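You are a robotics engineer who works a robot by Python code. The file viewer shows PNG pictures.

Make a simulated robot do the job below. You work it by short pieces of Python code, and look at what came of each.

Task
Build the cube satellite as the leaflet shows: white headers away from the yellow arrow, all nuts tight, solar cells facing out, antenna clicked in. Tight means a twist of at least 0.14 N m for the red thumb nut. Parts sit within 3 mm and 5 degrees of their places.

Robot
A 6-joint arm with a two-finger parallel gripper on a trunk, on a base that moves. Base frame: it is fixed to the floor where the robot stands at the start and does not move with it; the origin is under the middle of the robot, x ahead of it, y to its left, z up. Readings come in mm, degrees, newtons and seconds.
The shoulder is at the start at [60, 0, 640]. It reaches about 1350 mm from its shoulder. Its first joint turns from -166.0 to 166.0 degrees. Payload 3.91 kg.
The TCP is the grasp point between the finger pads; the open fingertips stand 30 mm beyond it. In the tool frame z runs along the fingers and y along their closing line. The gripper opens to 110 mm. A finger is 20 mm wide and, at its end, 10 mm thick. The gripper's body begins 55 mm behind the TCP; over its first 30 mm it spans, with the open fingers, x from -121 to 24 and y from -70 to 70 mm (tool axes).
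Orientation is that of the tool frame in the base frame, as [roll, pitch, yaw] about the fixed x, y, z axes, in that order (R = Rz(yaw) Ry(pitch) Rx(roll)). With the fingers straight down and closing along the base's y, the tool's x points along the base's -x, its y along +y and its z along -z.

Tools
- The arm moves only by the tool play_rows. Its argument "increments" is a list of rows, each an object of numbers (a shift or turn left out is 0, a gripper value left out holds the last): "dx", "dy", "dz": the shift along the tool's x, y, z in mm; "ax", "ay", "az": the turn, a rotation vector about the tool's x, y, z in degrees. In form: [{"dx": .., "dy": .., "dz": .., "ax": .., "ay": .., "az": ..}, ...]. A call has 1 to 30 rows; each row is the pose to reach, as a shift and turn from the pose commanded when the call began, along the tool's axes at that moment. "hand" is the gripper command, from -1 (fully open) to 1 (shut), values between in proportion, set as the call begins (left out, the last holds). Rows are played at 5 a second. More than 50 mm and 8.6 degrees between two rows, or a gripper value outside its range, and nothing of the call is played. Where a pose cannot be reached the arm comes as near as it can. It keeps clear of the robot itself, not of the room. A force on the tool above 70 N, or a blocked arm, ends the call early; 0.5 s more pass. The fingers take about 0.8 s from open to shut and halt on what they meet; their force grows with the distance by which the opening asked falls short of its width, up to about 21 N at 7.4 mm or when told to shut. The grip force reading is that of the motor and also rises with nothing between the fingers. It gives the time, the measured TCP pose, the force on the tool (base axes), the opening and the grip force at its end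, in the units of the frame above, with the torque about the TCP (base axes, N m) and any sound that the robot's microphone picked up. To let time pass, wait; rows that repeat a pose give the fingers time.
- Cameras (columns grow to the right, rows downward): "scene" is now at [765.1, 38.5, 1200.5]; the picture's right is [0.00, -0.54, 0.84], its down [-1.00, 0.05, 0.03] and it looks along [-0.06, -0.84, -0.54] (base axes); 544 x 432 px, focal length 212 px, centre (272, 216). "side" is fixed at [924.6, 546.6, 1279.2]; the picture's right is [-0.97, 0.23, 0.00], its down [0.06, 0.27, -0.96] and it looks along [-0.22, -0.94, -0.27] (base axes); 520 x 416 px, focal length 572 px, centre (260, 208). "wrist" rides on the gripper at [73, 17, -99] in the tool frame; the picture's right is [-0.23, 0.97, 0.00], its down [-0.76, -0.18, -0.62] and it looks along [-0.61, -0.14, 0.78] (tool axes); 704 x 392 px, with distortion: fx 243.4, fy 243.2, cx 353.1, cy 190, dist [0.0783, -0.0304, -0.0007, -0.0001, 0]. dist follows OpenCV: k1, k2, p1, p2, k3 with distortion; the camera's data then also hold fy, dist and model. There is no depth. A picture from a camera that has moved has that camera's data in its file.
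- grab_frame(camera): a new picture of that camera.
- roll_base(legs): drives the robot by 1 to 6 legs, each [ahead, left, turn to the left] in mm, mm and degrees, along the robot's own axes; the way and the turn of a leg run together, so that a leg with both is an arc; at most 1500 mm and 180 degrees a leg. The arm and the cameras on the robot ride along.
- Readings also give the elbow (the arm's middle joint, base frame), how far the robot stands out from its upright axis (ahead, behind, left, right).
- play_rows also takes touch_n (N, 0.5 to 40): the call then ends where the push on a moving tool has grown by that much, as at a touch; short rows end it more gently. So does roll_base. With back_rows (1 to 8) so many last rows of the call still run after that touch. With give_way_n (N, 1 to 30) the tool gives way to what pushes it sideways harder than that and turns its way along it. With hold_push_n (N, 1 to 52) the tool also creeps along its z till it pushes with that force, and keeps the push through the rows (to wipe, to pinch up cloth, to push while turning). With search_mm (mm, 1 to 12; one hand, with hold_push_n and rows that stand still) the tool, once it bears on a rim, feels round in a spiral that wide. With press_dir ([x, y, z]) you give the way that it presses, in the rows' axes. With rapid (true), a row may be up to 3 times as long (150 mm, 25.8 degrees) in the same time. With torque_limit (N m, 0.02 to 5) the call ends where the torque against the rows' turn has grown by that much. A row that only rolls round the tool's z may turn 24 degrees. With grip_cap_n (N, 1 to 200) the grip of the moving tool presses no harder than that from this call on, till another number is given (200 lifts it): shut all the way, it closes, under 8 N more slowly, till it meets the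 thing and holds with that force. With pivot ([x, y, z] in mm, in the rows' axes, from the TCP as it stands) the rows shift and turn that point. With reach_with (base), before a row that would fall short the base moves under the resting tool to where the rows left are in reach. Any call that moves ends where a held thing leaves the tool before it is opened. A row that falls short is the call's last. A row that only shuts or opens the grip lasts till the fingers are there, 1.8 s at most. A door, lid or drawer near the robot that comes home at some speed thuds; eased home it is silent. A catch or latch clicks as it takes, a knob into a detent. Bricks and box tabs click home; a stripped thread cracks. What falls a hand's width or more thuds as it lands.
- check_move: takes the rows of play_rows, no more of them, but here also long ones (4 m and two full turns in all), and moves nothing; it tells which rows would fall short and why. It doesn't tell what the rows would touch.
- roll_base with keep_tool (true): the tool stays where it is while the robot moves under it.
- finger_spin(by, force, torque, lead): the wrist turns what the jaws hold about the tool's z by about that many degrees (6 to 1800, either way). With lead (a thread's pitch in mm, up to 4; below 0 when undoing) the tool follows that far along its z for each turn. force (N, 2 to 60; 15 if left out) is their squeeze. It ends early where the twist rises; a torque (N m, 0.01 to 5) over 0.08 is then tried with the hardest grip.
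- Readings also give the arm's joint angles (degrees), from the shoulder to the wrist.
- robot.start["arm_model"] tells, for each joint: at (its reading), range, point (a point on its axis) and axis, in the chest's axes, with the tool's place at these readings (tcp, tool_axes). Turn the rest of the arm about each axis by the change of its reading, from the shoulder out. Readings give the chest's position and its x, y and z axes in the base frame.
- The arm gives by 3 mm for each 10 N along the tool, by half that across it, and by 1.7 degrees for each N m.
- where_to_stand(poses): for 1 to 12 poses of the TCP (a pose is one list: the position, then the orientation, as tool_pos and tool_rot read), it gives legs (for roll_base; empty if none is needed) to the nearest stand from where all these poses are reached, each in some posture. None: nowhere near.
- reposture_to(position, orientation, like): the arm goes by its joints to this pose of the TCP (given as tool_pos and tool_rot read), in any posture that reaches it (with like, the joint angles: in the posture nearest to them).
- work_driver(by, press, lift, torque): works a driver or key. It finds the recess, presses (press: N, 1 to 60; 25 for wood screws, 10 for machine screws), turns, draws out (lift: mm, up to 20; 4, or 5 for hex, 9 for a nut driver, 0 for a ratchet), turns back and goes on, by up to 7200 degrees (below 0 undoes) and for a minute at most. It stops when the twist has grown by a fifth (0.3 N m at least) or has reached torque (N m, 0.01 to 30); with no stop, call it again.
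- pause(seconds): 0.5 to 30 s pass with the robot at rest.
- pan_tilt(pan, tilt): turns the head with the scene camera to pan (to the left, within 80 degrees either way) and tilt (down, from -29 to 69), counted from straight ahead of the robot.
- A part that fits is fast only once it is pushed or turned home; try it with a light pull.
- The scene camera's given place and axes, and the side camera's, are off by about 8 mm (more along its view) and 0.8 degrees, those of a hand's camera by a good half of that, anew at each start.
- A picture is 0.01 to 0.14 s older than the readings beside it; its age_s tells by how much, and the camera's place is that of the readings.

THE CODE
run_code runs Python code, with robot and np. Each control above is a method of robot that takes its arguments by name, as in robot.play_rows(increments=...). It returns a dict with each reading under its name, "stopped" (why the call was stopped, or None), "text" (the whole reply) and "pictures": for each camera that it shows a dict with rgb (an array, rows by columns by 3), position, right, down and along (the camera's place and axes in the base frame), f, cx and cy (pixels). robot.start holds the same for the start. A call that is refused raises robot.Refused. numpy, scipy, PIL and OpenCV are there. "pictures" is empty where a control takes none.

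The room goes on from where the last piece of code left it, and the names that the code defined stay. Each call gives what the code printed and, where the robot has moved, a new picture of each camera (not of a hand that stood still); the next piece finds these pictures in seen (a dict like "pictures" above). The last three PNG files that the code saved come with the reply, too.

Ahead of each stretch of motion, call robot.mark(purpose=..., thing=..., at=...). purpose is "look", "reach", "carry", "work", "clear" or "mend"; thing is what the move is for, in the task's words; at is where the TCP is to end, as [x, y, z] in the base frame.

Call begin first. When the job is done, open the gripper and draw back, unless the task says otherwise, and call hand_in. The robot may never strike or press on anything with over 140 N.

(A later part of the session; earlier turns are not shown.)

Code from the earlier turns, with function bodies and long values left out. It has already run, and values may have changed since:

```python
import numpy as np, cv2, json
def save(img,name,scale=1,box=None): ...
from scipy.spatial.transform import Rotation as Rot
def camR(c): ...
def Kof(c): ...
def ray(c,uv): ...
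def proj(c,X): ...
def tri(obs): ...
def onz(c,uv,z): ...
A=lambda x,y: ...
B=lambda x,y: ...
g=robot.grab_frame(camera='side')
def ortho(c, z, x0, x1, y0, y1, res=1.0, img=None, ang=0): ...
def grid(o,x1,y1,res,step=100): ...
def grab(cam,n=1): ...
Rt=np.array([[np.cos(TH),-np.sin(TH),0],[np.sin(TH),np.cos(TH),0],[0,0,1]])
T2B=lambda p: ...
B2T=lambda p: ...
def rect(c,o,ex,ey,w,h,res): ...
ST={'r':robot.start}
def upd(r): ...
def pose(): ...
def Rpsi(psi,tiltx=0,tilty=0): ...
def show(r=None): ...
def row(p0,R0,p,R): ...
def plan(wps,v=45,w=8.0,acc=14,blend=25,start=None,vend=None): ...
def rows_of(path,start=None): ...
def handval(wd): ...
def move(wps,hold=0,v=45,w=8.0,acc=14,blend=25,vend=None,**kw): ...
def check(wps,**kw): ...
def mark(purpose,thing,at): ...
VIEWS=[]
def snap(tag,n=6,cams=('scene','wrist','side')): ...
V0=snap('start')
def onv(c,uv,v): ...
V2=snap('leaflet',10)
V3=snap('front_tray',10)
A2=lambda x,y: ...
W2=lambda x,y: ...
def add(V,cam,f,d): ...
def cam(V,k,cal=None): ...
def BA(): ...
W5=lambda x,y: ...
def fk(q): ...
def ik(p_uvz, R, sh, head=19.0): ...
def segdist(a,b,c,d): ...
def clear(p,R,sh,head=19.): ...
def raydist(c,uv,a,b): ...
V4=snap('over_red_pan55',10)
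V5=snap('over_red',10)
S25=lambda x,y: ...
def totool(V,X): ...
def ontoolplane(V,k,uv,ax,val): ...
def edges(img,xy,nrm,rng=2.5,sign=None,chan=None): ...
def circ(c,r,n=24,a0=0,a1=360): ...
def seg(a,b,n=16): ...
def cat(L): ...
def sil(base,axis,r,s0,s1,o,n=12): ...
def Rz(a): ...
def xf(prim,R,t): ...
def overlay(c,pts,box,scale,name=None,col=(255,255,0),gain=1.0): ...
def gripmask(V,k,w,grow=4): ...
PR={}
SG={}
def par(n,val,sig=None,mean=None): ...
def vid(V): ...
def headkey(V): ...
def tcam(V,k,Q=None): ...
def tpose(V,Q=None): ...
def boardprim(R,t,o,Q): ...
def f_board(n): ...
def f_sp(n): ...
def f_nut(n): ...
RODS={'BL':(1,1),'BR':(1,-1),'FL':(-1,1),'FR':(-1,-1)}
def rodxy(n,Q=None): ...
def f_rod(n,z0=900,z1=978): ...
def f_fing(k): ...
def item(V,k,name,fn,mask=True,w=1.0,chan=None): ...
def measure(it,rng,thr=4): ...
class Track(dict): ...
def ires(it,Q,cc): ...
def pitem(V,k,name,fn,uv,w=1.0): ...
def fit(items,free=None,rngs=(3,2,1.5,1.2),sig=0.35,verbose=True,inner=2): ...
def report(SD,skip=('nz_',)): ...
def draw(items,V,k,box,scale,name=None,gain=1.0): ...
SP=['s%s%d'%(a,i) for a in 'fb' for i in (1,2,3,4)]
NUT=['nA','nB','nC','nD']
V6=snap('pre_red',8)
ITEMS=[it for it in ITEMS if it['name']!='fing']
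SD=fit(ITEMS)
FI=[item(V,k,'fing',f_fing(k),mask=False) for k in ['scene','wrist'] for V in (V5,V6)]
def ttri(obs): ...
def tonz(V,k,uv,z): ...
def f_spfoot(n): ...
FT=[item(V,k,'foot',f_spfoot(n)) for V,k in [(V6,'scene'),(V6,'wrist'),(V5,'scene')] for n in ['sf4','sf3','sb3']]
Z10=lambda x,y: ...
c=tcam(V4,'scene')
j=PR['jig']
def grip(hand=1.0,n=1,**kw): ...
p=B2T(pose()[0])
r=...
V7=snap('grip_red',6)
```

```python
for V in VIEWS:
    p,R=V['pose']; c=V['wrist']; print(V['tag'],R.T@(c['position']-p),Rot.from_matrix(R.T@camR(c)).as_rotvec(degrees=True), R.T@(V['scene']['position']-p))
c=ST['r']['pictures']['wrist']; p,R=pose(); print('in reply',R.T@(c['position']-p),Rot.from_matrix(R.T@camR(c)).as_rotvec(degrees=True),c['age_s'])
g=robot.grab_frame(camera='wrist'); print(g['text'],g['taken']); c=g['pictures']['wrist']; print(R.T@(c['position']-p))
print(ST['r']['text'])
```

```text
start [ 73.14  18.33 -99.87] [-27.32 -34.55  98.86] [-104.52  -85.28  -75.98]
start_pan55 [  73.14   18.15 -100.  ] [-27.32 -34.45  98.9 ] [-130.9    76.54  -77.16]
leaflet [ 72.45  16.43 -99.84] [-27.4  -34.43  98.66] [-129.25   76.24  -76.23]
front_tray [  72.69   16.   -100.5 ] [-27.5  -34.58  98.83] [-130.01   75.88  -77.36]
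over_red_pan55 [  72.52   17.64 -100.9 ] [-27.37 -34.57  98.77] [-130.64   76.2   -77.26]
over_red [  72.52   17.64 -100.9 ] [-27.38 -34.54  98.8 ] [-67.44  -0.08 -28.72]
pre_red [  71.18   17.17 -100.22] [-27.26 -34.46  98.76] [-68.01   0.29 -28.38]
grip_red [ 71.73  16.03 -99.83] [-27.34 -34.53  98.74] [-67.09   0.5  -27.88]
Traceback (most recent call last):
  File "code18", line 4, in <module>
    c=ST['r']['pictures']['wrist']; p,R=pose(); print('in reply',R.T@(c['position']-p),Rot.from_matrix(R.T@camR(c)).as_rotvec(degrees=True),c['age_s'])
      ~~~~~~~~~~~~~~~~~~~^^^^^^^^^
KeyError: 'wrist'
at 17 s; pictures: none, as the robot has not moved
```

```python
def orth(R): U,_,Vt=np.linalg.svd(R); return U@Vt
def rel(V,k):
    p,R=V['pose']; return R.T@(V[k]['position']-p), R.T@orth(camR(V[k]))
NOM={}
def setnom(key,k,Vs):
    a=[rel(V,k) for V in Vs]; NOM[key]=(np.mean([x[0] for x in a],0),Rot.from_matrix([x[1] for x in a]).mean().as_matrix())
setnom('wrist','wrist',[V0,V2,V3,V5,V6,V7])
for key in {headkey(V) for V in VIEWS}:
    setnom(key,'scene',[V for V in VIEWS if headkey(V)==key]); par(key,np.zeros(6),[.4]*3+[.06]*3)
print(NOM.keys())
def fuse(V):
    if 'fused' not in V:
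        ps=[V['pose'][0]];Rs=[V['pose'][1]]
        for k,key in [('wrist','wrist'),('scene',headkey(V))]:
            if k in V and key in NOM: Rs.append(orth(camR(V[k]))@NOM[key][1].T)
        R=Rot.from_matrix(Rs).mean().as_matrix()
        for k,key in [('wrist','wrist'),('scene',headkey(V))]:
            if k in V and key in NOM: ps.append(V[k]['position']-R@NOM[key][0])
        V['fused']=(B2T(np.mean(ps,0)),Rt.T@R)
    return V['fused']
def rv(x): return cv2.Rodrigues(np.radians(np.array(x,float)))[0]
def tpose(V,Q=None):
    Q=Q or PR; p,R=fuse(V); n='nz_'+vid(V)
    if n in Q: d=Q[n]; p=p+d[:3]; R=rv(d[3:])@R
    return p,R
def toolcam(V,k,Q=None):
    Q=Q or PR; key='wrist' if k=='wrist' else headkey(V); p,R=NOM[key]; x=Q['cal_'+k]
    if k=='scene': x=x+Q[key]
    return p+R@x[:3],R@rv(x[3:6])
def tcam(V,k,Q=None):
    Q=Q or PR; c=dict(V[k])
    if k=='side':
        R=orth(camR(c)); x=Q['cal_side']; p=B2T(c['position']+R@x[:3]); R=Rt.T@R@rv(x[3:])
    else:
        pt,Rtl=tpose(V,Q); pc,Rc=toolcam(V,k,Q); p=pt+Rtl@pc; R=Rtl@Rc
    s,k1=Q['int_'+k]; c['f']=c['f']*(1+s)
    if 'fy' in c: c['fy']=c['fy']*(1+s)
    if k1!=0:
        d=np.array(c.get('dist',np.zeros(5)),float).copy(); d[0]+=k1; c['dist']=d
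    c['position']=p; c['right'],c['down'],c['along']=R.T; return c
NZS=[.35]*3+[.05]*3
def item(V,k,name,fn,mask=True,w=1.0,chan=None):
    if k!='side' and 'nz_'+vid(V) not in PR: par('nz_'+vid(V),np.zeros(6),NZS)
    if mask and k!='side' and 'mask_'+k not in V: V['mask_'+k]=gripmask(V,k,V['r']['width'],2)
    return dict(V=V,k=k,name=name,fn=fn,mask=mask and k!='side',w=w,chan=chan)
def gripmask(V,k,w,grow=4):
    c=tcam(V,k);p,R=tpose(V);H,W=c['rgb'].shape[:2]; m=np.zeros((H,W),np.uint8)
    def box(x0,x1,y0,y1,z0,z1):
        g=np.array([[x,y,z] for x in (x0,x1) for y in np.linspace(y0,y1,6) for z in np.linspace(z0,z1,24)])@R.T+p
        q=(g-c['position'])@camR(c); ok=(q[:,2]>3)&(np.hypot(q[:,0],q[:,1])/np.maximum(q[:,2],1e-3)<(2.0 if k=='wrist' else 9))
        if ok.sum()>2: cv2.fillConvexPoly(m,cv2.convexHull(np.round(proj(c,g[ok])).astype(np.int32)),1)
    for s in (1,-1):
        box(-9.5,9.5,s*(w/2+.5),s*(w/2+10),8,28.5); box(-10,10,s*(w/2+.5),s*(w/2+15),-55,10)
    if k=='wrist': cv2.fillConvexPoly(m,np.array([[150,280],[592,215],[704,320],[704,392],[80,392]]),1)
    return cv2.dilate(m,np.ones((2*grow+1,2*grow+1),np.uint8))
import inspect
for n in list(PR):
    if n.startswith('nz_'): par(n,np.zeros(6),NZS)
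# the head's parameters also change the camera
_fit_src_fix=True
def fit(items,free=None,rngs=(3,2,1.5,1.2),sig=0.35,verbose=True,inner=2):
    for rng in rngs:
        for it in items:
            if it.get('point') is None: measure(it,rng)
        its=[it for it in items if it['ok'].sum()>0]
        for it in its:
            Q=Track(PR); ires(it,Q,None); it['dep']=Q.used
        names=[n for n in PR if (free is None or n in free) and any(n in it['dep'] for it in its)]
        off=dict(zip(names,np.r_[0,np.cumsum([len(PR[n]) for n in names])])); N=sum(len(PR[n]) for n in names)
        for _ in range(inner):
            cc={}; r0=[ires(it,PR,cc) for it in its]; J=[np.zeros((len(r),N)) for r in r0]
            for n in names:
                for j in range(len(PR[n])):
                    h=1e-5 if n.startswith('int_') else 1e-3
                    Q=dict(PR); Q[n]=PR[n].copy(); Q[n][j]+=h; c2={} if n[:3] in('cal','int','nz_','hea') else cc
                    for i,it in enumerate(its):
                        if n in it['dep']: J[i][:,off[n]+j]=(ires(it,Q,c2)-r0[i])/h
            Jf=np.vstack(J); rf=np.concatenate(r0); w0=np.concatenate([it['wt'] for it in its]); dx=np.zeros(N)
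            for _ in range(6):
                rr=rf+Jf@dx; w=w0**2/sig**2/(1+(rr/(max(rng/4,.4)))**2)
                Hh=Jf.T@(Jf*w[:,None]); g=Jf.T@(rf*w)
                for n in names:
                    i=np.arange(off[n],off[n]+len(PR[n]))
                    if n in SG: Hh[i,i]+=1/SG[n][1]**2; g[i]+=(PR[n]-SG[n][0])/SG[n][1]**2
                    else: Hh[i,i]+=1e-3
                dx=-np.linalg.solve(Hh,g)
            for n in names: PR[n]=PR[n]+dx[off[n]:off[n]+len(PR[n])]
    sd=np.sqrt(np.diag(np.linalg.inv(Hh))); SD={n:sd[off[n]:off[n]+len(PR[n])] for n in names}
    rr=rf+Jf@dx
    if verbose: print('edge fit: n',len(rr),'median |r| %.2f px'%np.median(np.abs(rr)),'within .5 px %.2f'%np.mean(np.abs(rr)<.5))
    return SD
for k in ['scene','wrist']:
    ITEMS+=[item(V7,k,n,f_board(n)) for n in ['red','green','blue']]+[item(V7,k,n,f_sp(n),w=.7) for n in SP]
SD=fit(ITEMS,rngs=(4,3,2,1.5,1.2)); report(SD,('xx',))
FI=[item(V,k,'fing',f_fing(k),mask=False) for k in ['scene','wrist'] for V in (V5,V6,V7)]
report(fit(FI,free=['fing'],rngs=(3,2,1.5)))
for V in (V3,V5,V6,V7): print(V['tag'],'read',B2T(V['pose'][0]),'fused',fuse(V)[0],'seen',tpose(V)[0])
for k in ['scene','wrist']: print(k,toolcam(V7,k)[0])
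```

```text
dict_keys(['wrist', 'head_0_24', 'head_55_-12', 'head_-57_3'])
edge fit: n 4699 median |r| 0.16 px within .5 px 0.91
  cal_scene [3.11, 4.34, -9.22, -0.57, 0.27, -0.19] +- [0.38, 0.52, 0.42, 0.04, 0.05, 0.05]
  int_scene [-0.0007, 0.0003] +- [0.0007, 0.0004]
  cal_wrist [-2.99, -2.62, 3.44, -0.45, -0.2, -0.04] +- [0.29, 0.37, 0.44, 0.03, 0.04, 0.04]
  int_wrist [0.0005, -0.0007] +- [0.0008, 0.0003]
  cal_side [0.39, -3.01, -0.78, -0.05, 0.15, -0.69] +- [1.35, 1.36, 1.45, 0.08, 0.07, 0.09]
  int_side [-0.0, 0.0] +- [0.0001, 0.0001]
  bd [43.0, 35.97, 2.93, 0.32] +- [0.06, 0.05, 0.01, 0.04]
  bz [869.1] +- [0.57]
  red [675.82, -54.99, -0.57] +- [0.32, 0.4, 0.05]
  green [678.98, -162.13, -0.54] +- [0.35, 0.5, 0.05]
  blue [708.71, 51.31, 3.45] +- [0.34, 0.35, 0.06]
  sf1 [778.05, 71.62] +- [0.42, 0.4]
  sf2 [777.61, 21.65] +- [0.42, 0.42]
  sf3 [777.26, -28.09] +- [0.4, 0.43]
  sf4 [776.8, -78.07] +- [0.4, 0.47]
  sb1 [825.96, 71.08] +- [0.48, 0.44]
  sb2 [825.41, 21.19] +- [0.47, 0.44]
  sb3 [825.27, -28.51] +- [0.46, 0.46]
  sb4 [824.83, -78.48] +- [0.46, 0.49]
  nA [857.84, -255.69] +- [0.57, 0.7]
  nB [793.12, -295.44] +- [0.5, 0.73]
  nC [775.81, -192.92] +- [0.44, 0.58]
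  nD [776.44, -143.1] +- [0.42, 0.53]
  spd [884.25, 6.05, 2.83] +- [0.56, 0.02, 0.03]
  nd [872.61, 9.72, 2.67] +- [0.59, 0.05, 0.05]
  jig [987.45, -449.82, 2.46] +- [0.78, 1.01, 0.08]
  rr [2.3] +- [0.04]
  nz_start [0.02, 0.14, 0.08, -0.05, -0.05, 0.03] +- [0.34, 0.34, 0.29, 0.04, 0.04, 0.03]
  nz_front_tray [0.23, 0.25, -0.18, 0.04, -0.04, -0.02] +- [0.22, 0.22, 0.23, 0.04, 0.04, 0.03]
  nz_over_red_pan55 [0.02, -0.1, -0.19, 0.02, 0.0, -0.04] +- [0.22, 0.23, 0.26, 0.04, 0.04, 0.03]
  nz_over_red [-0.41, -0.19, 0.06, 0.03, -0.04, 0.01] +- [0.2, 0.19, 0.2, 0.03, 0.04, 0.03]
  nz_pre_red [-0.18, -0.28, 0.21, -0.05, 0.03, 0.03] +- [0.18, 0.18, 0.19, 0.03, 0.03, 0.03]
  head_0_24 [-0.45, -0.02, -0.6, 0.04, 0.02, 0.02] +- [0.29, 0.29, 0.31, 0.04, 0.04, 0.04]
  head_55_-12 [0.37, -0.31, 0.31, -0.05, -0.0, -0.05] +- [0.36, 0.32, 0.34, 0.05, 0.05, 0.05]
  head_-57_3 [0.09, 0.35, 0.25, 0.0, -0.01, 0.02] +- [0.37, 0.34, 0.34, 0.05, 0.05, 0.05]
  nz_grip_red [0.32, 0.18, 0.01, -0.06, 0.01, 0.01] +- [0.18, 0.18, 0.21, 0.03, 0.03, 0.03]
edge fit: n 262 median |r| 0.27 px within .5 px 0.73
  fing [0.34, 9.26, 9.14, 28.07] +- [0.06, 0.1, 0.11, 0.1]
front_tray read [ 535.16  -62.05 1069.  ] fused [ 534.76  -61.89 1069.2 ] seen [ 534.98  -61.64 1069.02]
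over_red read [ 677.82  -37.15 1068.6 ] fused [ 677.97  -37.05 1068.97] seen [ 677.56  -37.24 1069.02]
pre_red read [677.06 -55.81 924.  ] fused [677.14 -56.32 924.03] seen [676.96 -56.6  924.24]
grip_red read [674.01 -54.32 894.9 ] fused [673.77 -54.36 894.63] seen [674.1  -54.18 894.64]
scene [-67.56  -2.41 -39.05]
wrist [ 72.88  14.   -95.87]
at 17 s; pictures: none, as the robot has not moved
```

```python
for k in ['scene','wrist']: par('int_'+k,[0,0],[1e-5,1e-5])
CMD={}
def setcmd(p,R): CMD['p']=np.array(p,float); CMD['R']=np.array(R,float)   # table frame
def rpose():
    p,R=pose(); return B2T(p),Rt.T@R
def RT(psi,tiltx=0,tilty=0): return Rt.T@Rpsi(psi,tiltx,tilty)
def desc(p,R): return '%s psi %.2f lean %s'%(np.round(p,2),np.degrees(np.arctan2(R[1,1],R[0,1])),np.round(np.degrees(np.arcsin(R[:2,2])),2))
HIST=[]
def playpath(path,**kw):
    """path in the table frame, in terms of my tracked commanded pose"""
    while path:
        part=path[:30]; path=path[30:]
        r=upd(robot.play_rows(increments=[row(CMD['p'],CMD['R'],p,R) for p,R in part],**kw))
        if r['stopped']:
            setcmd(*rpose()); break
        setcmd(*part[-1])
    p,R=rpose(); HIST.append((CMD['p'].copy(),CMD['R'].copy(),p,R))
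    show(r); print('   read-cmd',p-CMD['p'],Rot.from_matrix(R@CMD['R'].T).as_rotvec(degrees=True)); return r
def tplan(wps,**kw):
    path=plan([(p,Rt@R) for p,R in wps],start=(T2B(CMD['p']),Rt@CMD['R']),**kw)
    return [(B2T(p),Rt.T@R) for p,R in path]
def go(wps,hold=2,v=45,w=8.0,acc=14,blend=25,vend=7,**kw):
    path=tplan(wps,v=v,w=w,acc=acc,blend=blend,vend=vend); return playpath(path+[path[-1]]*hold,**kw)
def tcheck(wps,**kw):
    path=tplan(wps,**kw); st=max(1,int(np.ceil(len(path)/30))); path=path[::-1][::st][::-1]
    print(len(path),'rows:',robot.check_move(increments=[row(CMD['p'],CMD['R'],p,R) for p,R in path])['text'])
def grip(hand=1.0,n=1,**kw): return playpath([(CMD['p'],CMD['R'])]*n,hand=hand,**kw)
setcmd(*tpose(V7))
b=PR['red']
r=go([([b[0],b[1],PR['bz'][0]+23.9],RT(b[2]))],hold=2)
if abs(rpose()[0][2]-893.0)<1.0:
    r=grip(1.0); print(r['text'])
V8=snap('grip_red2',6)
```

```text
t 18.3 uvz [673.89 -55.21 893.  ] psi -0.40 lean [-0.  -0.1] F [0.63 0.01 0.6 ] M [-0.02  0.03 -0.01] w 100.0 g 0.1 stopped None
   read-cmd [-1.93 -0.23  0.  ] [-0.1   0.    0.17]
t 19.3 uvz [674.87 -55.61 892.5 ] psi -0.60 lean [-0.1  0.2] F [ 1.74 -0.14  0.8 ] M [-0.03 -0.02  0.02] w 85.7 g 20.6 stopped None
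   read-cmd [-0.95 -0.63 -0.5 ] [ 0.2   0.1  -0.03]
t: 19.3
tool_pos: [620.0, -272.3, 892.5]
tool_rot: [-179.9, -0.2, 70.4]
contact_force: [1.6, -0.7, 0.8]
mean force: [0.34, 0.19, 0.28]
moment: [-0.04, -0.01, 0.02]
width: 85.7
grasp_force: 20.6
joint angles: [30.9, -9.2, 0.0, 118.0, 0.1, 71.1, 78.7]
elbow: [160.3, 2.0, 1233.6]
joints allow a turn about the tool's z of: [90.0, -250.0]
robot x, y, heading: [144.5, -24.4, -0.2]
stands out: [544.0, 305.0, 305.0, 367.0]
chest position: [204.5, -25.4, 640.1]
chest axes: [[1.0, 0.0001, -0.002], [-0.0001, 1.0, 0.0006], [0.002, -0.0006, 1.0]]
head pan, tilt: [-0.1, 23.9]
at 19 s; pictures: scene, wrist, side
```

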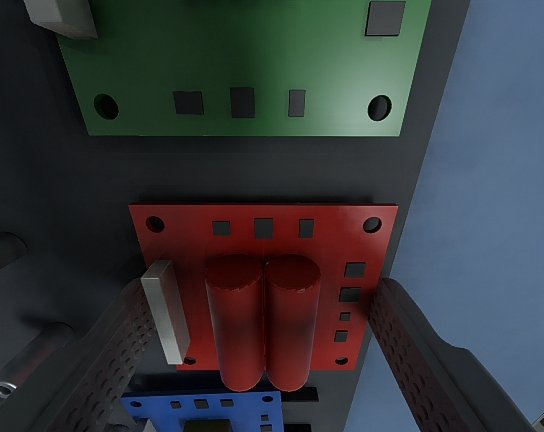

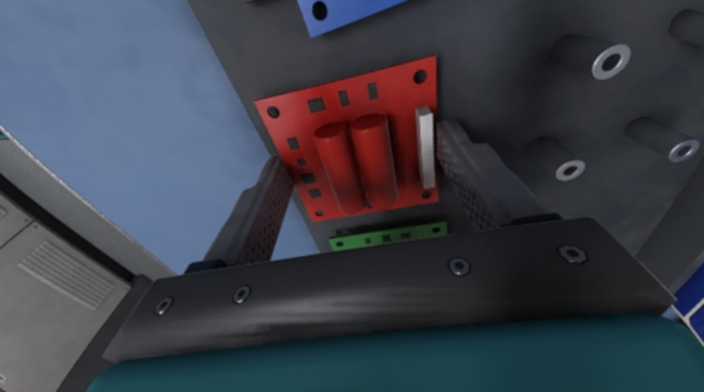

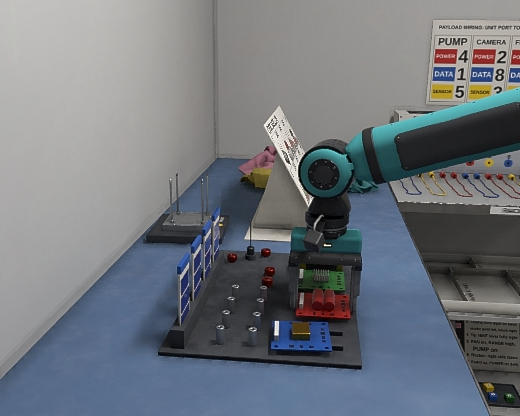

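```python
def f_held(n):
    def f(Q,o,V):
        p,R=tpose(V,Q); h=Q[n]; Rb=rv(h[3:])@np.array([[0,1,0],[1,0,0],[0,0,-1.]])
        return boardprim(R@Rb,p+R@h[:3],o,Q)
    return f
def heldpose(V,n):
    p,R=tpose(V); h=PR[n]; return p+R@h[:3],R@rv(h[3:])@np.array([[0,1,0],[1,0,0],[0,0,-1.]])
par('h_red8',[0,0,23.5,0,0,0])
I8=[item(V8,k,'held',f_held('h_red8')) for k in ['scene','wrist']]+[item(V8,k,n,f_board(n)) for k in ['scene','wrist'] for n in ['green','blue']]+[item(V8,k,n,f_sp(n),w=.7) for k in ['scene','wrist'] for n in SP]
report(fit(I8,free=['h_red8','nz_grip_red2'],rngs=(4,3,2,1.5)),('xx',)); print('seen',desc(*tpose(V8)))
j=PR['jig']
wps=[([676,-55,925],RT(-0.57)),([700,-70,1035],RT(-0.57)),([935,-235,1040],RT(1.5)),([j[0],j[1],1028],RT(j[2]))]
tcheck(wps,v=38)
sh=B2T(ST['r']['chest position'])
for p,R in tplan(wps,v=38)[::3]: print(np.round(p),clear(p,Rt@R,sh))
```

```text
edge fit: n 434 median |r| 0.18 px within .5 px 0.88
  h_red8 [0.22, -0.06, 23.83, 0.07, -0.12, 0.06] +- [0.02, 0.03, 0.02, 0.05, 0.03, 0.03]
  nz_grip_red2 [-0.07, -0.55, 0.27, -0.13, 0.03, -0.01] +- [0.03, 0.02, 0.03, 0.02, 0.03, 0.01]
seen [675.15 -55.68 892.96] psi -0.59 lean [-0.07  0.04]
20 rows: every row is in reach
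[676. -55. 901.] leaf  376 table  313 j4  117 j7   79 err 0.0
[691. -64. 992.] leaf  380 table  312 j4  108 j7   78 err 0.0
[ 756. -109. 1036.] leaf  335 table  290 j4   96 j7   75 err 0.0
[ 848. -174. 1038.] leaf  275 table  250 j4   84 j7   71 err 0.0
[ 935. -243. 1039.] leaf  241 table  202 j4   69 j7   67 err 0.0
[ 963. -351. 1034.] leaf  169 table  166 j4   57 j7   61 err 0.0
[ 986. -442. 1028.] leaf  109 table  124 j4   42 j7   56 err 0.0
at 19 s; pictures: scene, wrist, side
```

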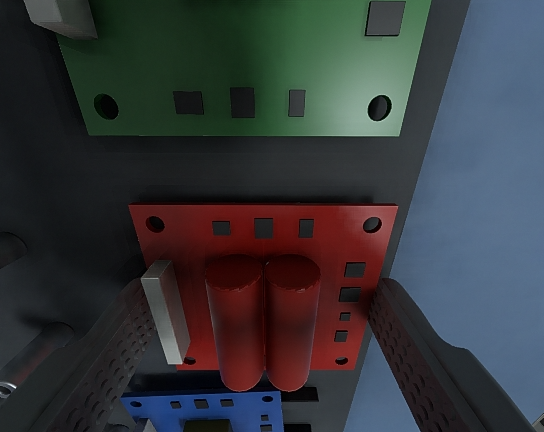

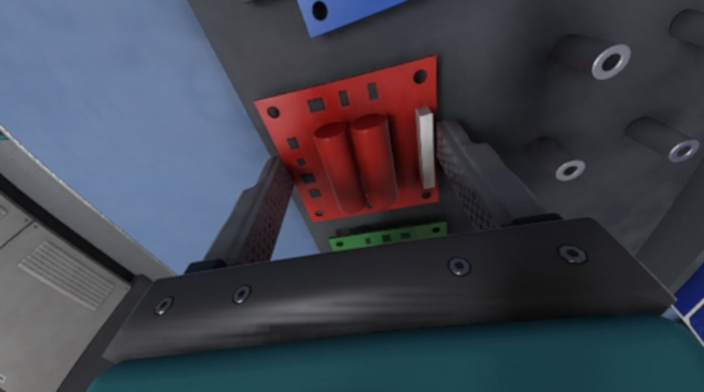

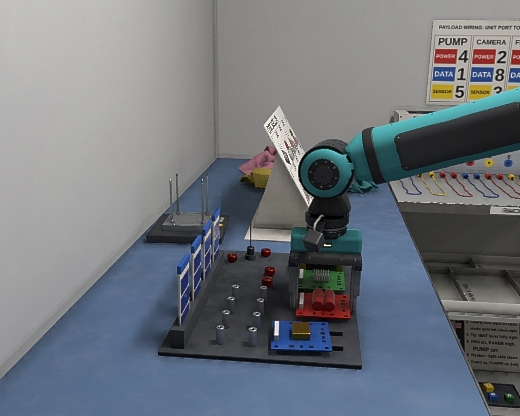

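```python
mark('carry','red board',[j[0],j[1],917])
wps=[([676,-55,925],RT(-0.57)),([700,-70,1035],RT(-0.57)),([935,-235,1045],RT(1.5)),([j[0],j[1],1032],RT(j[2]))]
r=go(wps,v=38,hold=2); print(r['text'])
V9=snap('red_hover',8)
par('h_red9',PR['h_red8'])
I9=[item(V9,k,'held',f_held('h_red9')) for k in ['scene','wrist']]
report(fit(I9,free=['h_red9'],rngs=(4,3,2,1.5)),('xx',))
RI=[item(V9,k,'rod'+n,f_rod(n,892,985)) for n in RODS for k in ['scene','wrist']]
draw(I9+RI,V9,'scene',(100,60,440,400),4,'a.png',1.5); draw(I9+RI,V9,'wrist',(230,0,500,250),5,'b.png',1.2)
```

```text
t 24.7 uvz [ 988.05 -450.04 1028.5 ] psi 2.20 lean [-0.12  0.4 ] F [ 0.88  0.2  -1.4 ] M [ 0.01  0.01 -0.02] w 85.7 g 21.0 stopped None
   read-cmd [ 0.6  -0.22 -3.5 ] [ 0.4   0.12 -0.25]
t: 24.7
tool_pos: [787.7, -747.2, 1028.5]
tool_rot: [-179.9, -0.4, 73.2]
contact_force: [0.9, -0.1, -1.4]
mean force: [-0.03, 0.01, -1.26]
moment: [0.01, 0.01, -0.02]
width: 85.7
grasp_force: 21.0
joint angles: [51.2, 37.8, 0.0, 40.1, 0.4, 102.3, 55.7]
elbow: [454.1, -336.1, 1077.7]
joints allow a turn about the tool's z of: [100.0, -220.0]
robot x, y, heading: [144.5, -24.4, -0.2]
stands out: [709.0, 305.0, 305.0, 843.0]
chest position: [204.6, -25.9, 639.6]
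chest axes: [[1.0, 0.0001, -0.0041], [-0.0001, 1.0, 0.004], [0.0041, -0.004, 1.0]]
head pan, tilt: [-0.1, 23.9]
edge fit: n 196 median |r| 0.21 px within .5 px 0.83
  h_red9 [0.42, 0.03, 24.06, 0.22, -0.03, 0.09] +- [0.02, 0.03, 0.03, 0.05, 0.04, 0.03]
at 25 s; pictures: scene, wrist, side, a.png, b.png
```

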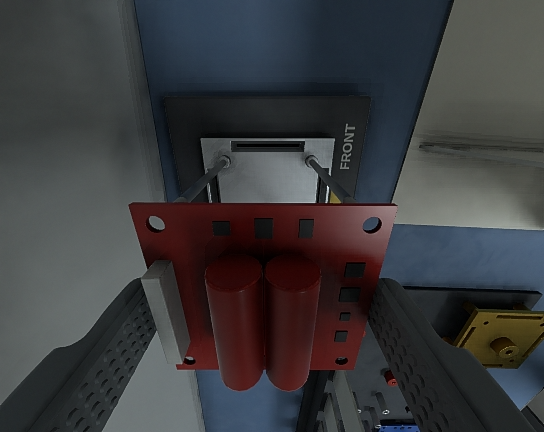

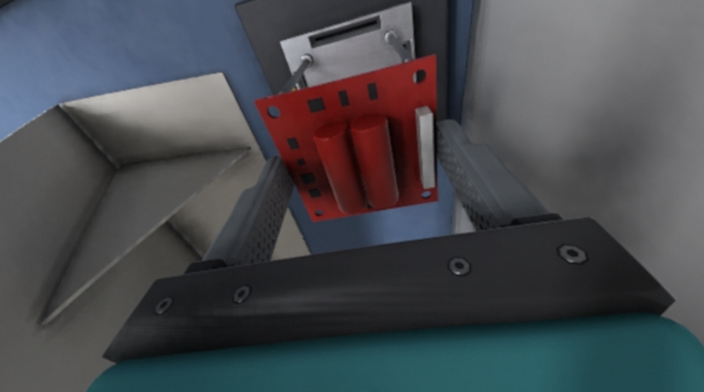

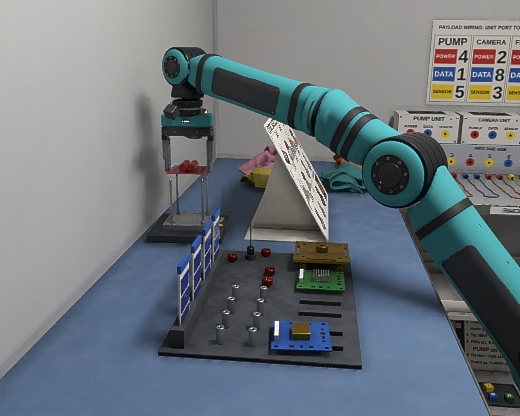

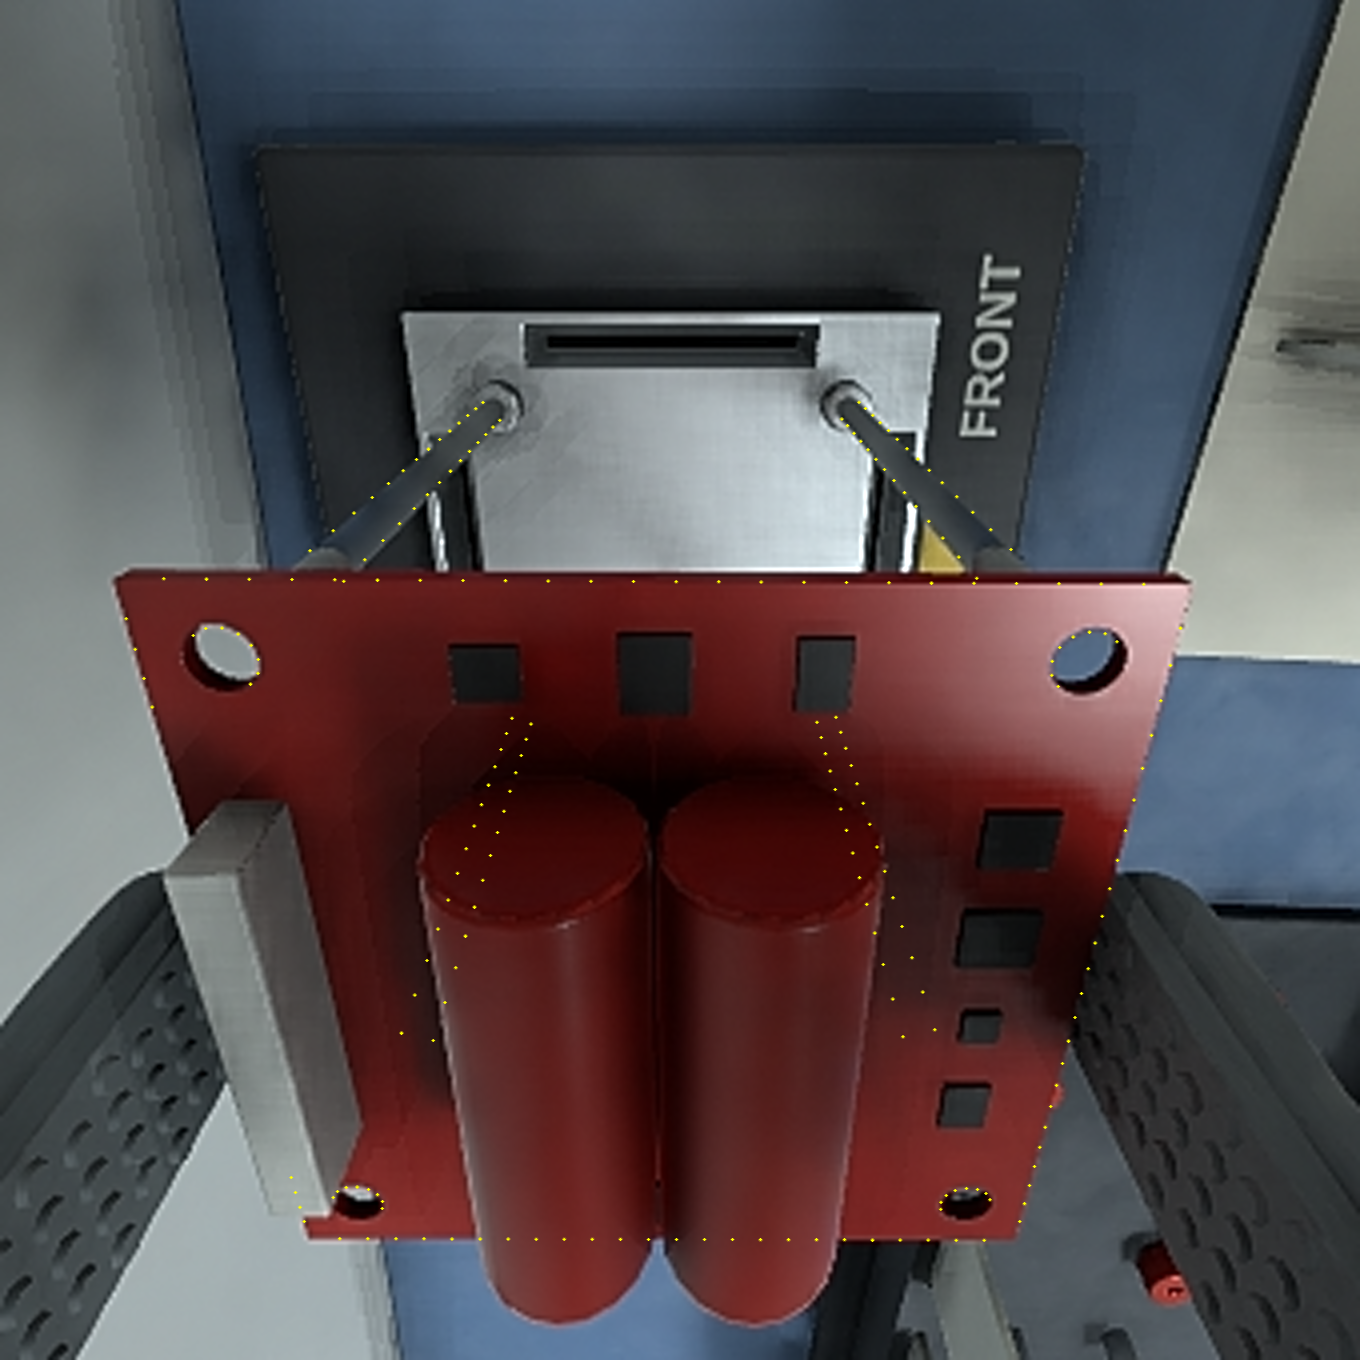

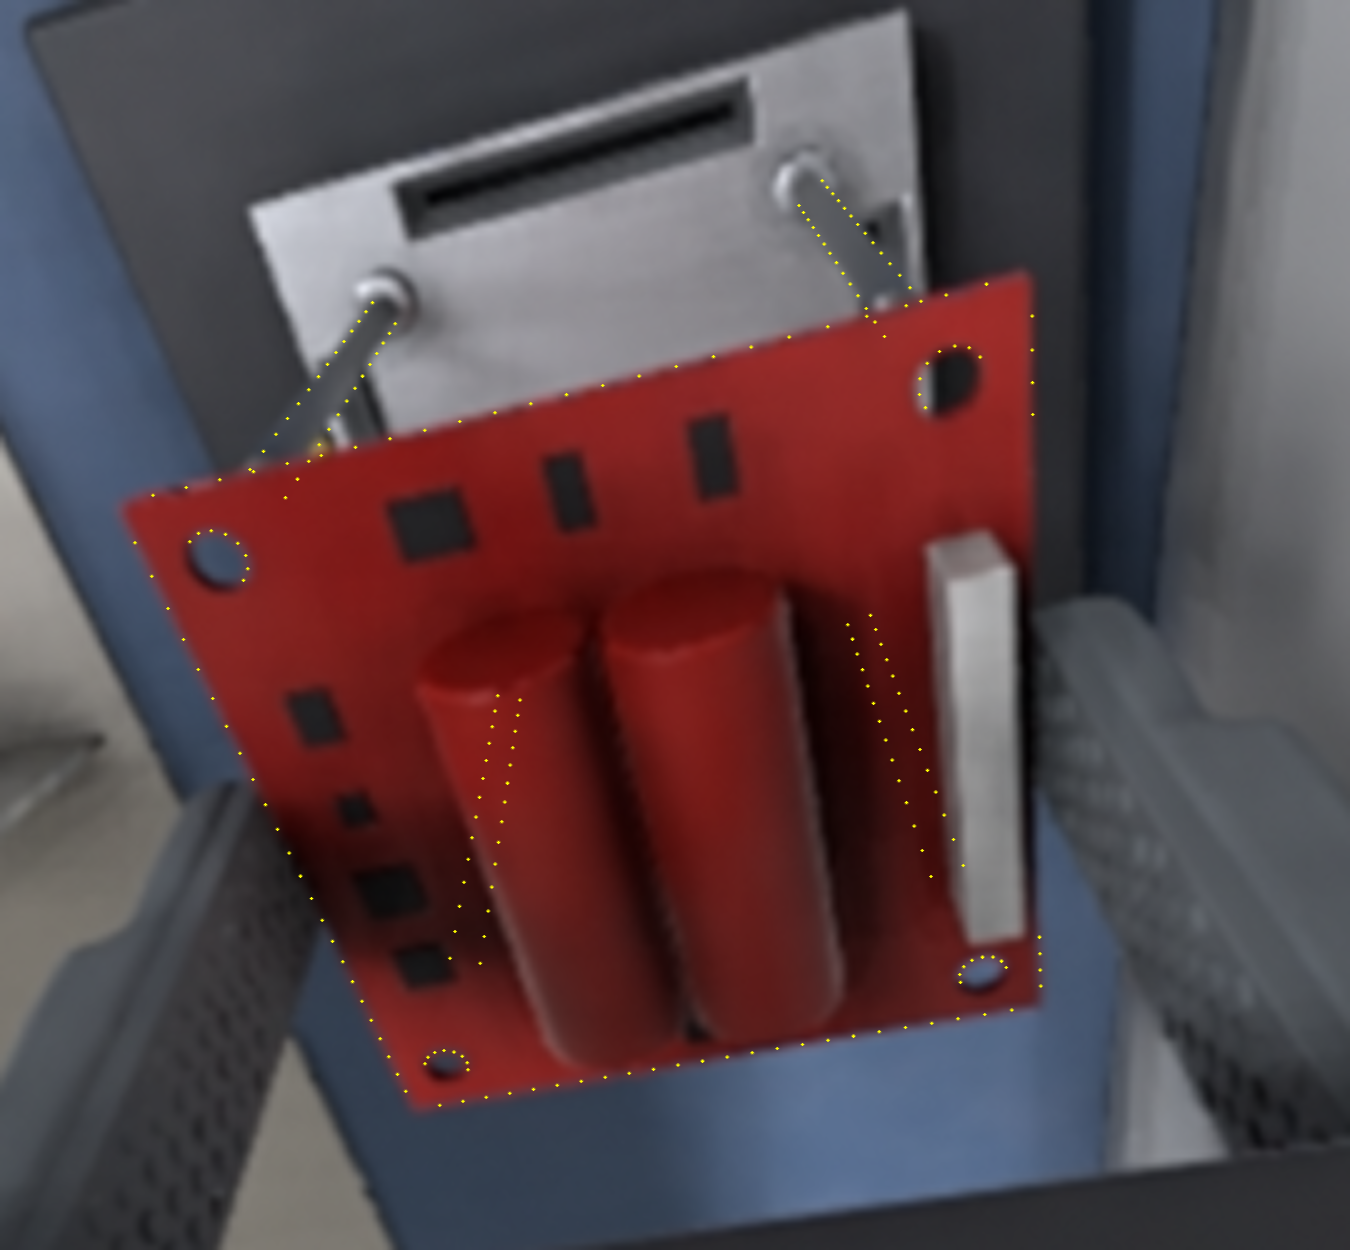

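```python
def boardprim(R,t,o,Q):
    hs,ho,hr,th=Q['bd']; ol=R.T@(o-t); L=[]
    for i in range(4):
        Rk=Rz(90*i)
        if (Rk.T@ol)[0]<43+6:
            if i==0: L+=[xf(seg([hs,-41,0],[hs,-30,0],4),Rk,0),xf(seg([hs,30,0],[hs,41,0],4),Rk,0)]
            else: L.append(xf(seg([hs,-41,0],[hs,41,0],24),Rk,0))
        c=Rk@np.array([ho,ho,0]); a=np.degrees(np.arctan2(ol[1]-c[1],ol[0]-c[0]))
        L.append(circ(c,hr,10,a-90,a+90))
    return xf(cat(L),R,t)
def addmask(V,X,grow=3,cams=('scene','wrist')):
    for k in cams:
        if 'mask_'+k not in V: V['mask_'+k]=gripmask(V,k,V['r']['width'],2)
        m=np.zeros_like(V['mask_'+k]); cv2.fillConvexPoly(m,cv2.convexHull(np.round(proj(tcam(V,k),X)).astype(np.int32)),1)
        V['xmask_'+k]=V.get('xmask_'+k,0*m)|cv2.dilate(m,np.ones((2*grow+1,2*grow+1),np.uint8))
def boxpts(p,R,hx,hy,z0,z1): return np.array([[x,y,z] for x in np.linspace(-hx,hx,4) for y in np.linspace(-hy,hy,4) for z in (z0,z1)])@R.T+p
def measure(it,rng,thr=4):
    V,k=it['V'],it['k']; c=tcam(V,k); it['o']=c['position'].copy()
    X,T=it['fn'](PR,it['o'],V); xy=proj(c,X); t=proj(c,X+T*.1)-xy; t/=np.linalg.norm(t,axis=1)[:,None]+1e-12; n=np.c_[-t[:,1],t[:,0]]
    q=(X-c['position'])@camR(c); front=(q[:,2]>5)&(np.hypot(q[:,0],q[:,1])<1.7*q[:,2])
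    xy=np.where(front[:,None],xy,-50)
    d,st=edges(V[k]['f32'],xy,n,rng,chan=it['chan']); ok=(st>thr)&front
    H,W=V[k]['rgb'].shape[:2]; ij=np.clip(np.round(xy).astype(int),0,[W-1,H-1])
    if it['mask']:
        ok&=V['mask_'+k][ij[:,1],ij[:,0]]==0
        if 'xmask_'+k in V and not it['name'].startswith('held'): ok&=V['xmask_'+k][ij[:,1],ij[:,0]]==0
    it['ok']=ok; it['pt']=(xy+d[:,None]*n)[ok]; it['n']=n[ok]; it['wt']=np.minimum(st[ok]/15,1)*it['w']
def f_plate(sides=range(4)):
    def f(Q,o,V):
        hp,zp,g0,g1,gl=Q['pl']; j=Q['jig']; L=[]; R=Rz(j[2]); t=np.array([j[0],j[1],zp])
        for i in sides:
            Rk=Rz(90*i)
            L+=[xf(s,Rk,0) for s in [seg([hp,-52,0],[hp,52,0],30),seg([g0,-26,0],[g0,26,0],14),seg([g0+1.5,gl,0],[g1-1.5,gl,0],3),seg([g0+1.5,-gl,0],[g1-1.5,-gl,0],3)]]
        return xf(cat(L),R,t)
    return f
def jigloc(X): j=PR['jig']; return (np.array(X)-[j[0],j[1],0])@Rz(j[2])
Z4=lambda x,y:(100+(x+.5)/4-.5,60+(y+.5)/4-.5)
for q in [(403,313),(939,314),(526,325),(818,326),(527,366),(816,367),(548,337),(798,348)]: print(jigloc(tonz(V9,'scene',Z4(*q),886)))
par('pl',[54,886,43,52,29.5])
addmask(V9,boxpts(*heldpose(V9,'h_red9'),43,43,-3,0))
JI9=[item(V9,k,'plate',f_plate()) for k in ['scene','wrist']]+RI
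ITEMS+=JI9+I9+I8
ITEMS+=[item(V,'scene','plate',f_plate([0,1,3]),w=.4) for V in (V3,V4)]
report(fit(JI9,free=['pl','jig'],rngs=(4,3,2)))
SD=fit(ITEMS,rngs=(2,1.5,1.2)); report({n:SD[n] for n in SD if n[0] not in 'sn' or n.startswith('nz')},('xx',))
def f_rod(n,z0=900,z1=978): return lambda Q,o,V:sil([*rodxy(n,Q),0],[0,0,1],Q['rr'][0],z0,z1,o,14)
pb,Rb=heldpose(V9,'h_red9'); print('tool',desc(*tpose(V9))); print('board',pb,Rot.from_matrix(Rb).as_euler('xyz',degrees=True),'jig',PR['jig'])
draw(I9+JI9,V9,'scene',(150,110,390,250),6,'a.png',1.2); draw(I9+JI9,V9,'wrist',(250,0,450,130),7,'b.png',1.2)
```

```text
[ 53.67 -53.67 886.  ]
[-54.17 -53.38 886.  ]
[ 29.2  -51.37 886.  ]
[-29.88 -51.11 886.  ]
[ 29.64 -43.37 886.  ]
[-29.98 -43.09 886.  ]
[ 24.92 -49.05 886.  ]
[-26.05 -46.85 886.  ]
edge fit: n 248 median |r| 0.14 px within .5 px 0.85
  jig [987.36, -449.57, 2.51] +- [0.03, 0.02, 0.04]
  pl [54.05, 886.28, 43.29, 50.85, 29.83] +- [0.03, 0.15, 0.04, 31.45, 0.1]
edge fit: n 5258 median |r| 0.15 px within .5 px 0.91
  cal_scene [3.0, 4.57, -8.99, -0.53, 0.24, -0.19] +- [0.37, 0.43, 0.38, 0.04, 0.05, 0.05]
  int_scene [0.0, 0.0] +- [0.0, 0.0]
  cal_wrist [-2.74, -2.32, 3.55, -0.38, -0.19, -0.04] +- [0.27, 0.34, 0.39, 0.03, 0.03, 0.03]
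  int_wrist [-0.0, -0.0] +- [0.0, 0.0]
  cal_side [0.25, -3.1, 0.19, -0.06, 0.14, -0.65] +- [1.25, 1.48, 1.22, 0.09, 0.06, 0.1]
  int_side [-0.0, 0.0] +- [0.0001, 0.0001]
  bd [42.96, 35.92, 2.96, 2.0] +- [0.04, 0.03, 0.01, 1.0]
  bz [869.17] +- [0.46]
  red [676.29, -55.0, -0.57] +- [0.28, 0.31, 0.04]
  green [679.45, -161.98, -0.54] +- [0.29, 0.35, 0.04]
  blue [709.13, 51.17, 3.43] +- [0.28, 0.3, 0.05]
  jig [987.53, -449.35, 2.49] +- [0.44, 0.51, 0.06]
  rr [2.38] +- [0.02]
  nz_start [0.02, 0.25, 0.31, -0.06, -0.12, 0.01] +- [0.33, 0.33, 0.28, 0.03, 0.04, 0.03]
  nz_front_tray [-0.01, 0.26, -0.1, 0.05, -0.05, 0.01] +- [0.2, 0.21, 0.23, 0.03, 0.04, 0.03]
  nz_over_red_pan55 [-0.2, -0.06, -0.08, 0.0, 0.0, -0.02] +- [0.21, 0.21, 0.25, 0.04, 0.04, 0.03]
  nz_over_red [-0.34, -0.16, -0.11, 0.02, -0.05, 0.0] +- [0.19, 0.17, 0.17, 0.03, 0.04, 0.02]
  nz_pre_red [0.01, -0.22, 0.09, -0.01, 0.02, 0.03] +- [0.15, 0.15, 0.16, 0.03, 0.03, 0.02]
  head_0_24 [-0.55, -0.09, -0.96, 0.03, 0.02, 0.01] +- [0.29, 0.29, 0.3, 0.04, 0.04, 0.04]
  head_55_-12 [0.48, -0.2, 0.55, -0.04, -0.0, -0.04] +- [0.36, 0.31, 0.32, 0.05, 0.05, 0.05]
  head_-57_3 [0.09, 0.31, 0.38, 0.0, -0.02, 0.03] +- [0.37, 0.33, 0.33, 0.05, 0.05, 0.05]
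  nz_grip_red [0.54, 0.26, -0.07, -0.01, 0.0, 0.01] +- [0.15, 0.15, 0.16, 0.03, 0.03, 0.02]
  h_red8 [0.1, 0.2, 23.64, 0.03, -0.06, 0.05] +- [0.33, 0.27, 0.42, 0.05, 0.04, 0.04]
  nz_grip_red2 [0.12, -0.49, 0.18, -0.04, 0.02, -0.01] +- [0.15, 0.15, 0.17, 0.03, 0.03, 0.02]
  h_red9 [0.22, 0.29, 23.81, 0.18, 0.05, 0.07] +- [0.33, 0.27, 0.42, 0.06, 0.05, 0.05]
  nz_red_hover [-0.14, 0.17, -0.23, 0.04, -0.0, -0.02] +- [0.29, 0.31, 0.3, 0.04, 0.04, 0.04]
  pl [54.03, 886.19, 43.27, 49.03, 29.97] +- [0.05, 0.54, 0.06, 31.61, 0.1]
tool [ 987.58 -450.39 1028.53] psi 2.15 lean [-0.16  0.48]
board [ 987.79 -449.96 1004.73] [0.54 0.33 2.08] jig [ 987.53 -449.35    2.49]
at 25 s; pictures: a.png, b.png
```

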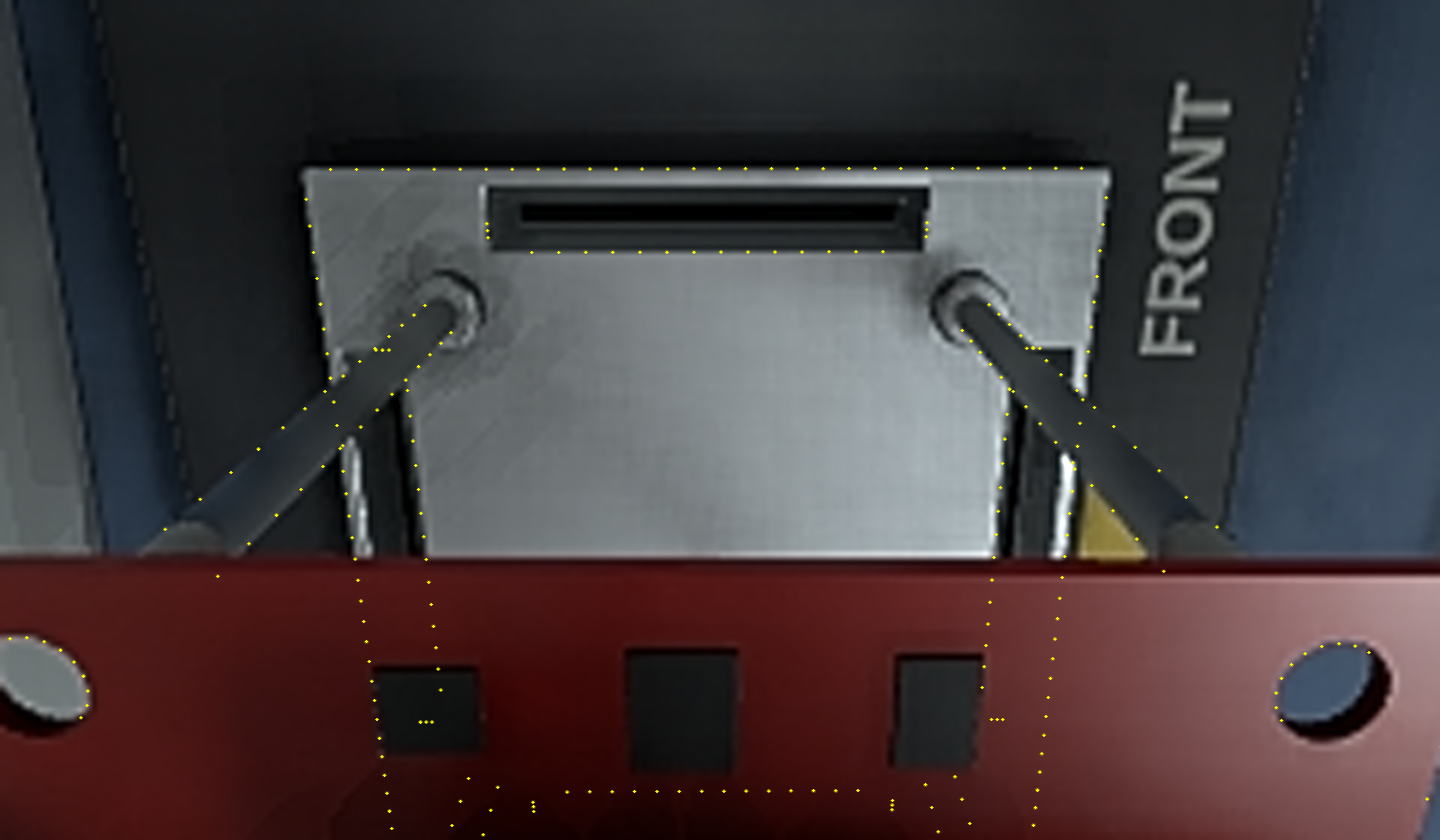

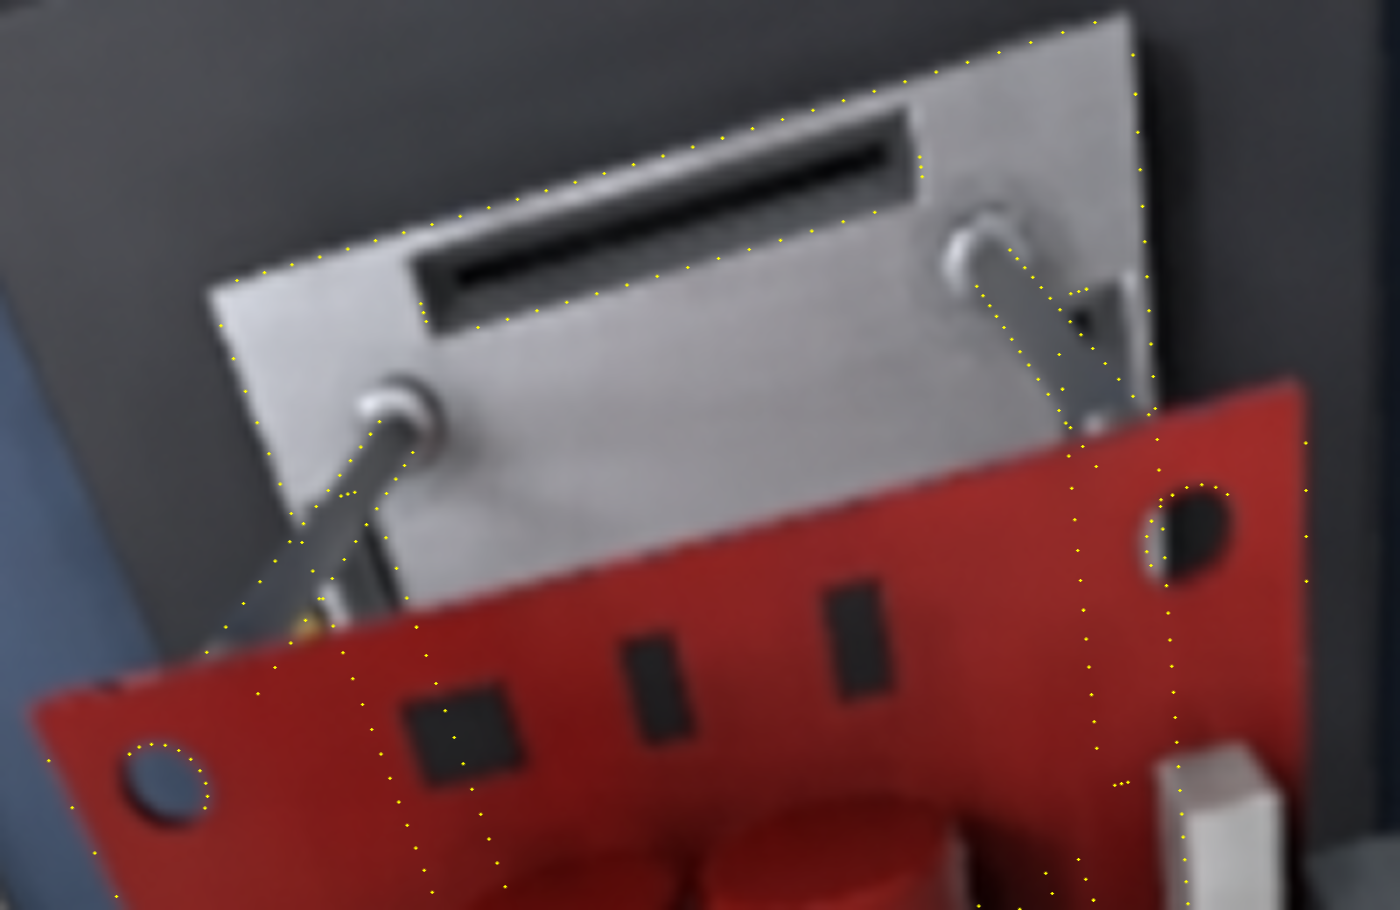

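```python
def corrected(V,pp,Rp,p_des,R_des):
    """commanded tool pose that takes a held part, seen at (pp,Rp), to (p_des,R_des)"""
    pt,Rtl=tpose(V); D=R_des@Rp.T; pt2=p_des+D@(pt-pp)
    return CMD['p']+(pt2-pt), D@CMD['R']
j=PR['jig']
p1,R1=corrected(V9,pb,Rb,np.array([j[0],j[1],1000.]),Rz(j[2]))
print(desc(p1,R1))
for z in (1000,960,917): print(z,clear([j[0],j[1],z],Rpsi(2.5),B2T(ST['r']['chest position'])))
path=[(p1+[0,0,2],R1),(p1,R1)]+[(p1-[0,0,d],R1) for d in (2,4.5,7,10,13,17,21,25,30,35,39,42,43,43)]
r=playpath(path,touch_n=7); print(r['text'])
V10=snap('red_on_rods',6)
def heldcheck(V,n,prev,extra=(),verbose=True):
    par(n,PR[prev]); I=[item(V,k,'held',f_held(n)) for k in ['scene','wrist']]
    fit(I,free=[n],rngs=(4,3,2,1.5),verbose=False)
    addmask(V,boxpts(*heldpose(V,n),43,43,-3,0))
    pz=heldpose(V,n)[0][2]
    J=[item(V,k,'plate',f_plate()) for k in ['scene','wrist']]+[item(V,k,'rod'+m,f_rod(m,892,min(pz-8,980))) for m in RODS for k in ['scene','wrist'] if pz>915]+list(extra)
    fit(J,free=['nz_'+vid(V)],rngs=(4,3,2,1.5),verbose=verbose)
    pb,Rb=heldpose(V,n); j=PR['jig']
    print('in hand',PR[n],'nz',PR['nz_'+vid(V)]); print('tool',desc(*tpose(V)),'seen-cmd',tpose(V)[0]-CMD['p']); print('board-jig',pb-[j[0],j[1],0],Rot.from_matrix(Rz(-j[2])@Rb).as_euler('xyz',degrees=True))
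    return pb,Rb,I+J
pb,Rb,I10=heldcheck(V10,'h_red10','h_red9')
```

```text
[ 987.05 -448.99 1027.27] psi 2.86 lean [ 0.35 -0.52]
1000 leaf   92 table  125 j4   46 j7   56 err 0.0
960 leaf   76 table  131 j4   52 j7   56 err 0.0
917 leaf   65 table  134 j4   57 j7   56 err 0.0
t 27.0 uvz [ 985.77 -449.87 1017.1 ] psi 2.90 lean [0.2  0.01] F [-0.85 -0.61 -0.5 ] M [-0.02  0.07  0.  ] w 85.7 g 20.7 stopped stopped in row 9: the force on the tool changed by as much as was asked; the commanded pose now lies on the row's line, as far along as the tool got
   read-cmd [0. 0. 0.] [0. 0. 0.]
t: 27.0
tool_pos: [785.6, -746.3, 1017.1]
tool_rot: [179.8, 0.0, 73.9]
contact_force: [-1.0, -0.3, -0.5]
moment: [0.0, 0.07, 0.0]
width: 85.7
grasp_force: 20.7
joint angles: [51.2, 36.3, 0.0, 44.0, 0.2, 99.2, 55.1]
elbow: [447.9, -327.7, 1090.2]
joints allow a turn about the tool's z of: [110.0, -220.0]
robot x, y, heading: [144.5, -24.4, -0.2]
stands out: [705.0, 305.0, 305.0, 839.0]
chest position: [204.5, -25.8, 639.6]
chest axes: [[1.0, 0.0001, -0.004], [-0.0001, 1.0, 0.0038], [0.004, -0.0038, 1.0]]
head pan, tilt: [-0.1, 23.9]
stopped in row 9: the force on the tool changed by as much as was asked; the commanded pose now lies on the row's line, as far along as the tool got
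edge fit: n 229 median |r| 0.15 px within .5 px 0.90
in hand [ 0.19  0.27 23.77  0.17  0.15  0.02] nz [-0.06  0.5  -0.54  0.   -0.02  0.01]
tool [ 985.41 -448.68 1016.16] psi 2.83 lean [ 0.24 -0.02] seen-cmd [-0.36  1.2  -0.94]
board-jig [ -1.76   0.87 992.39] [ 0.11 -0.07  0.32]
at 27 s; pictures: scene, wrist, side
```

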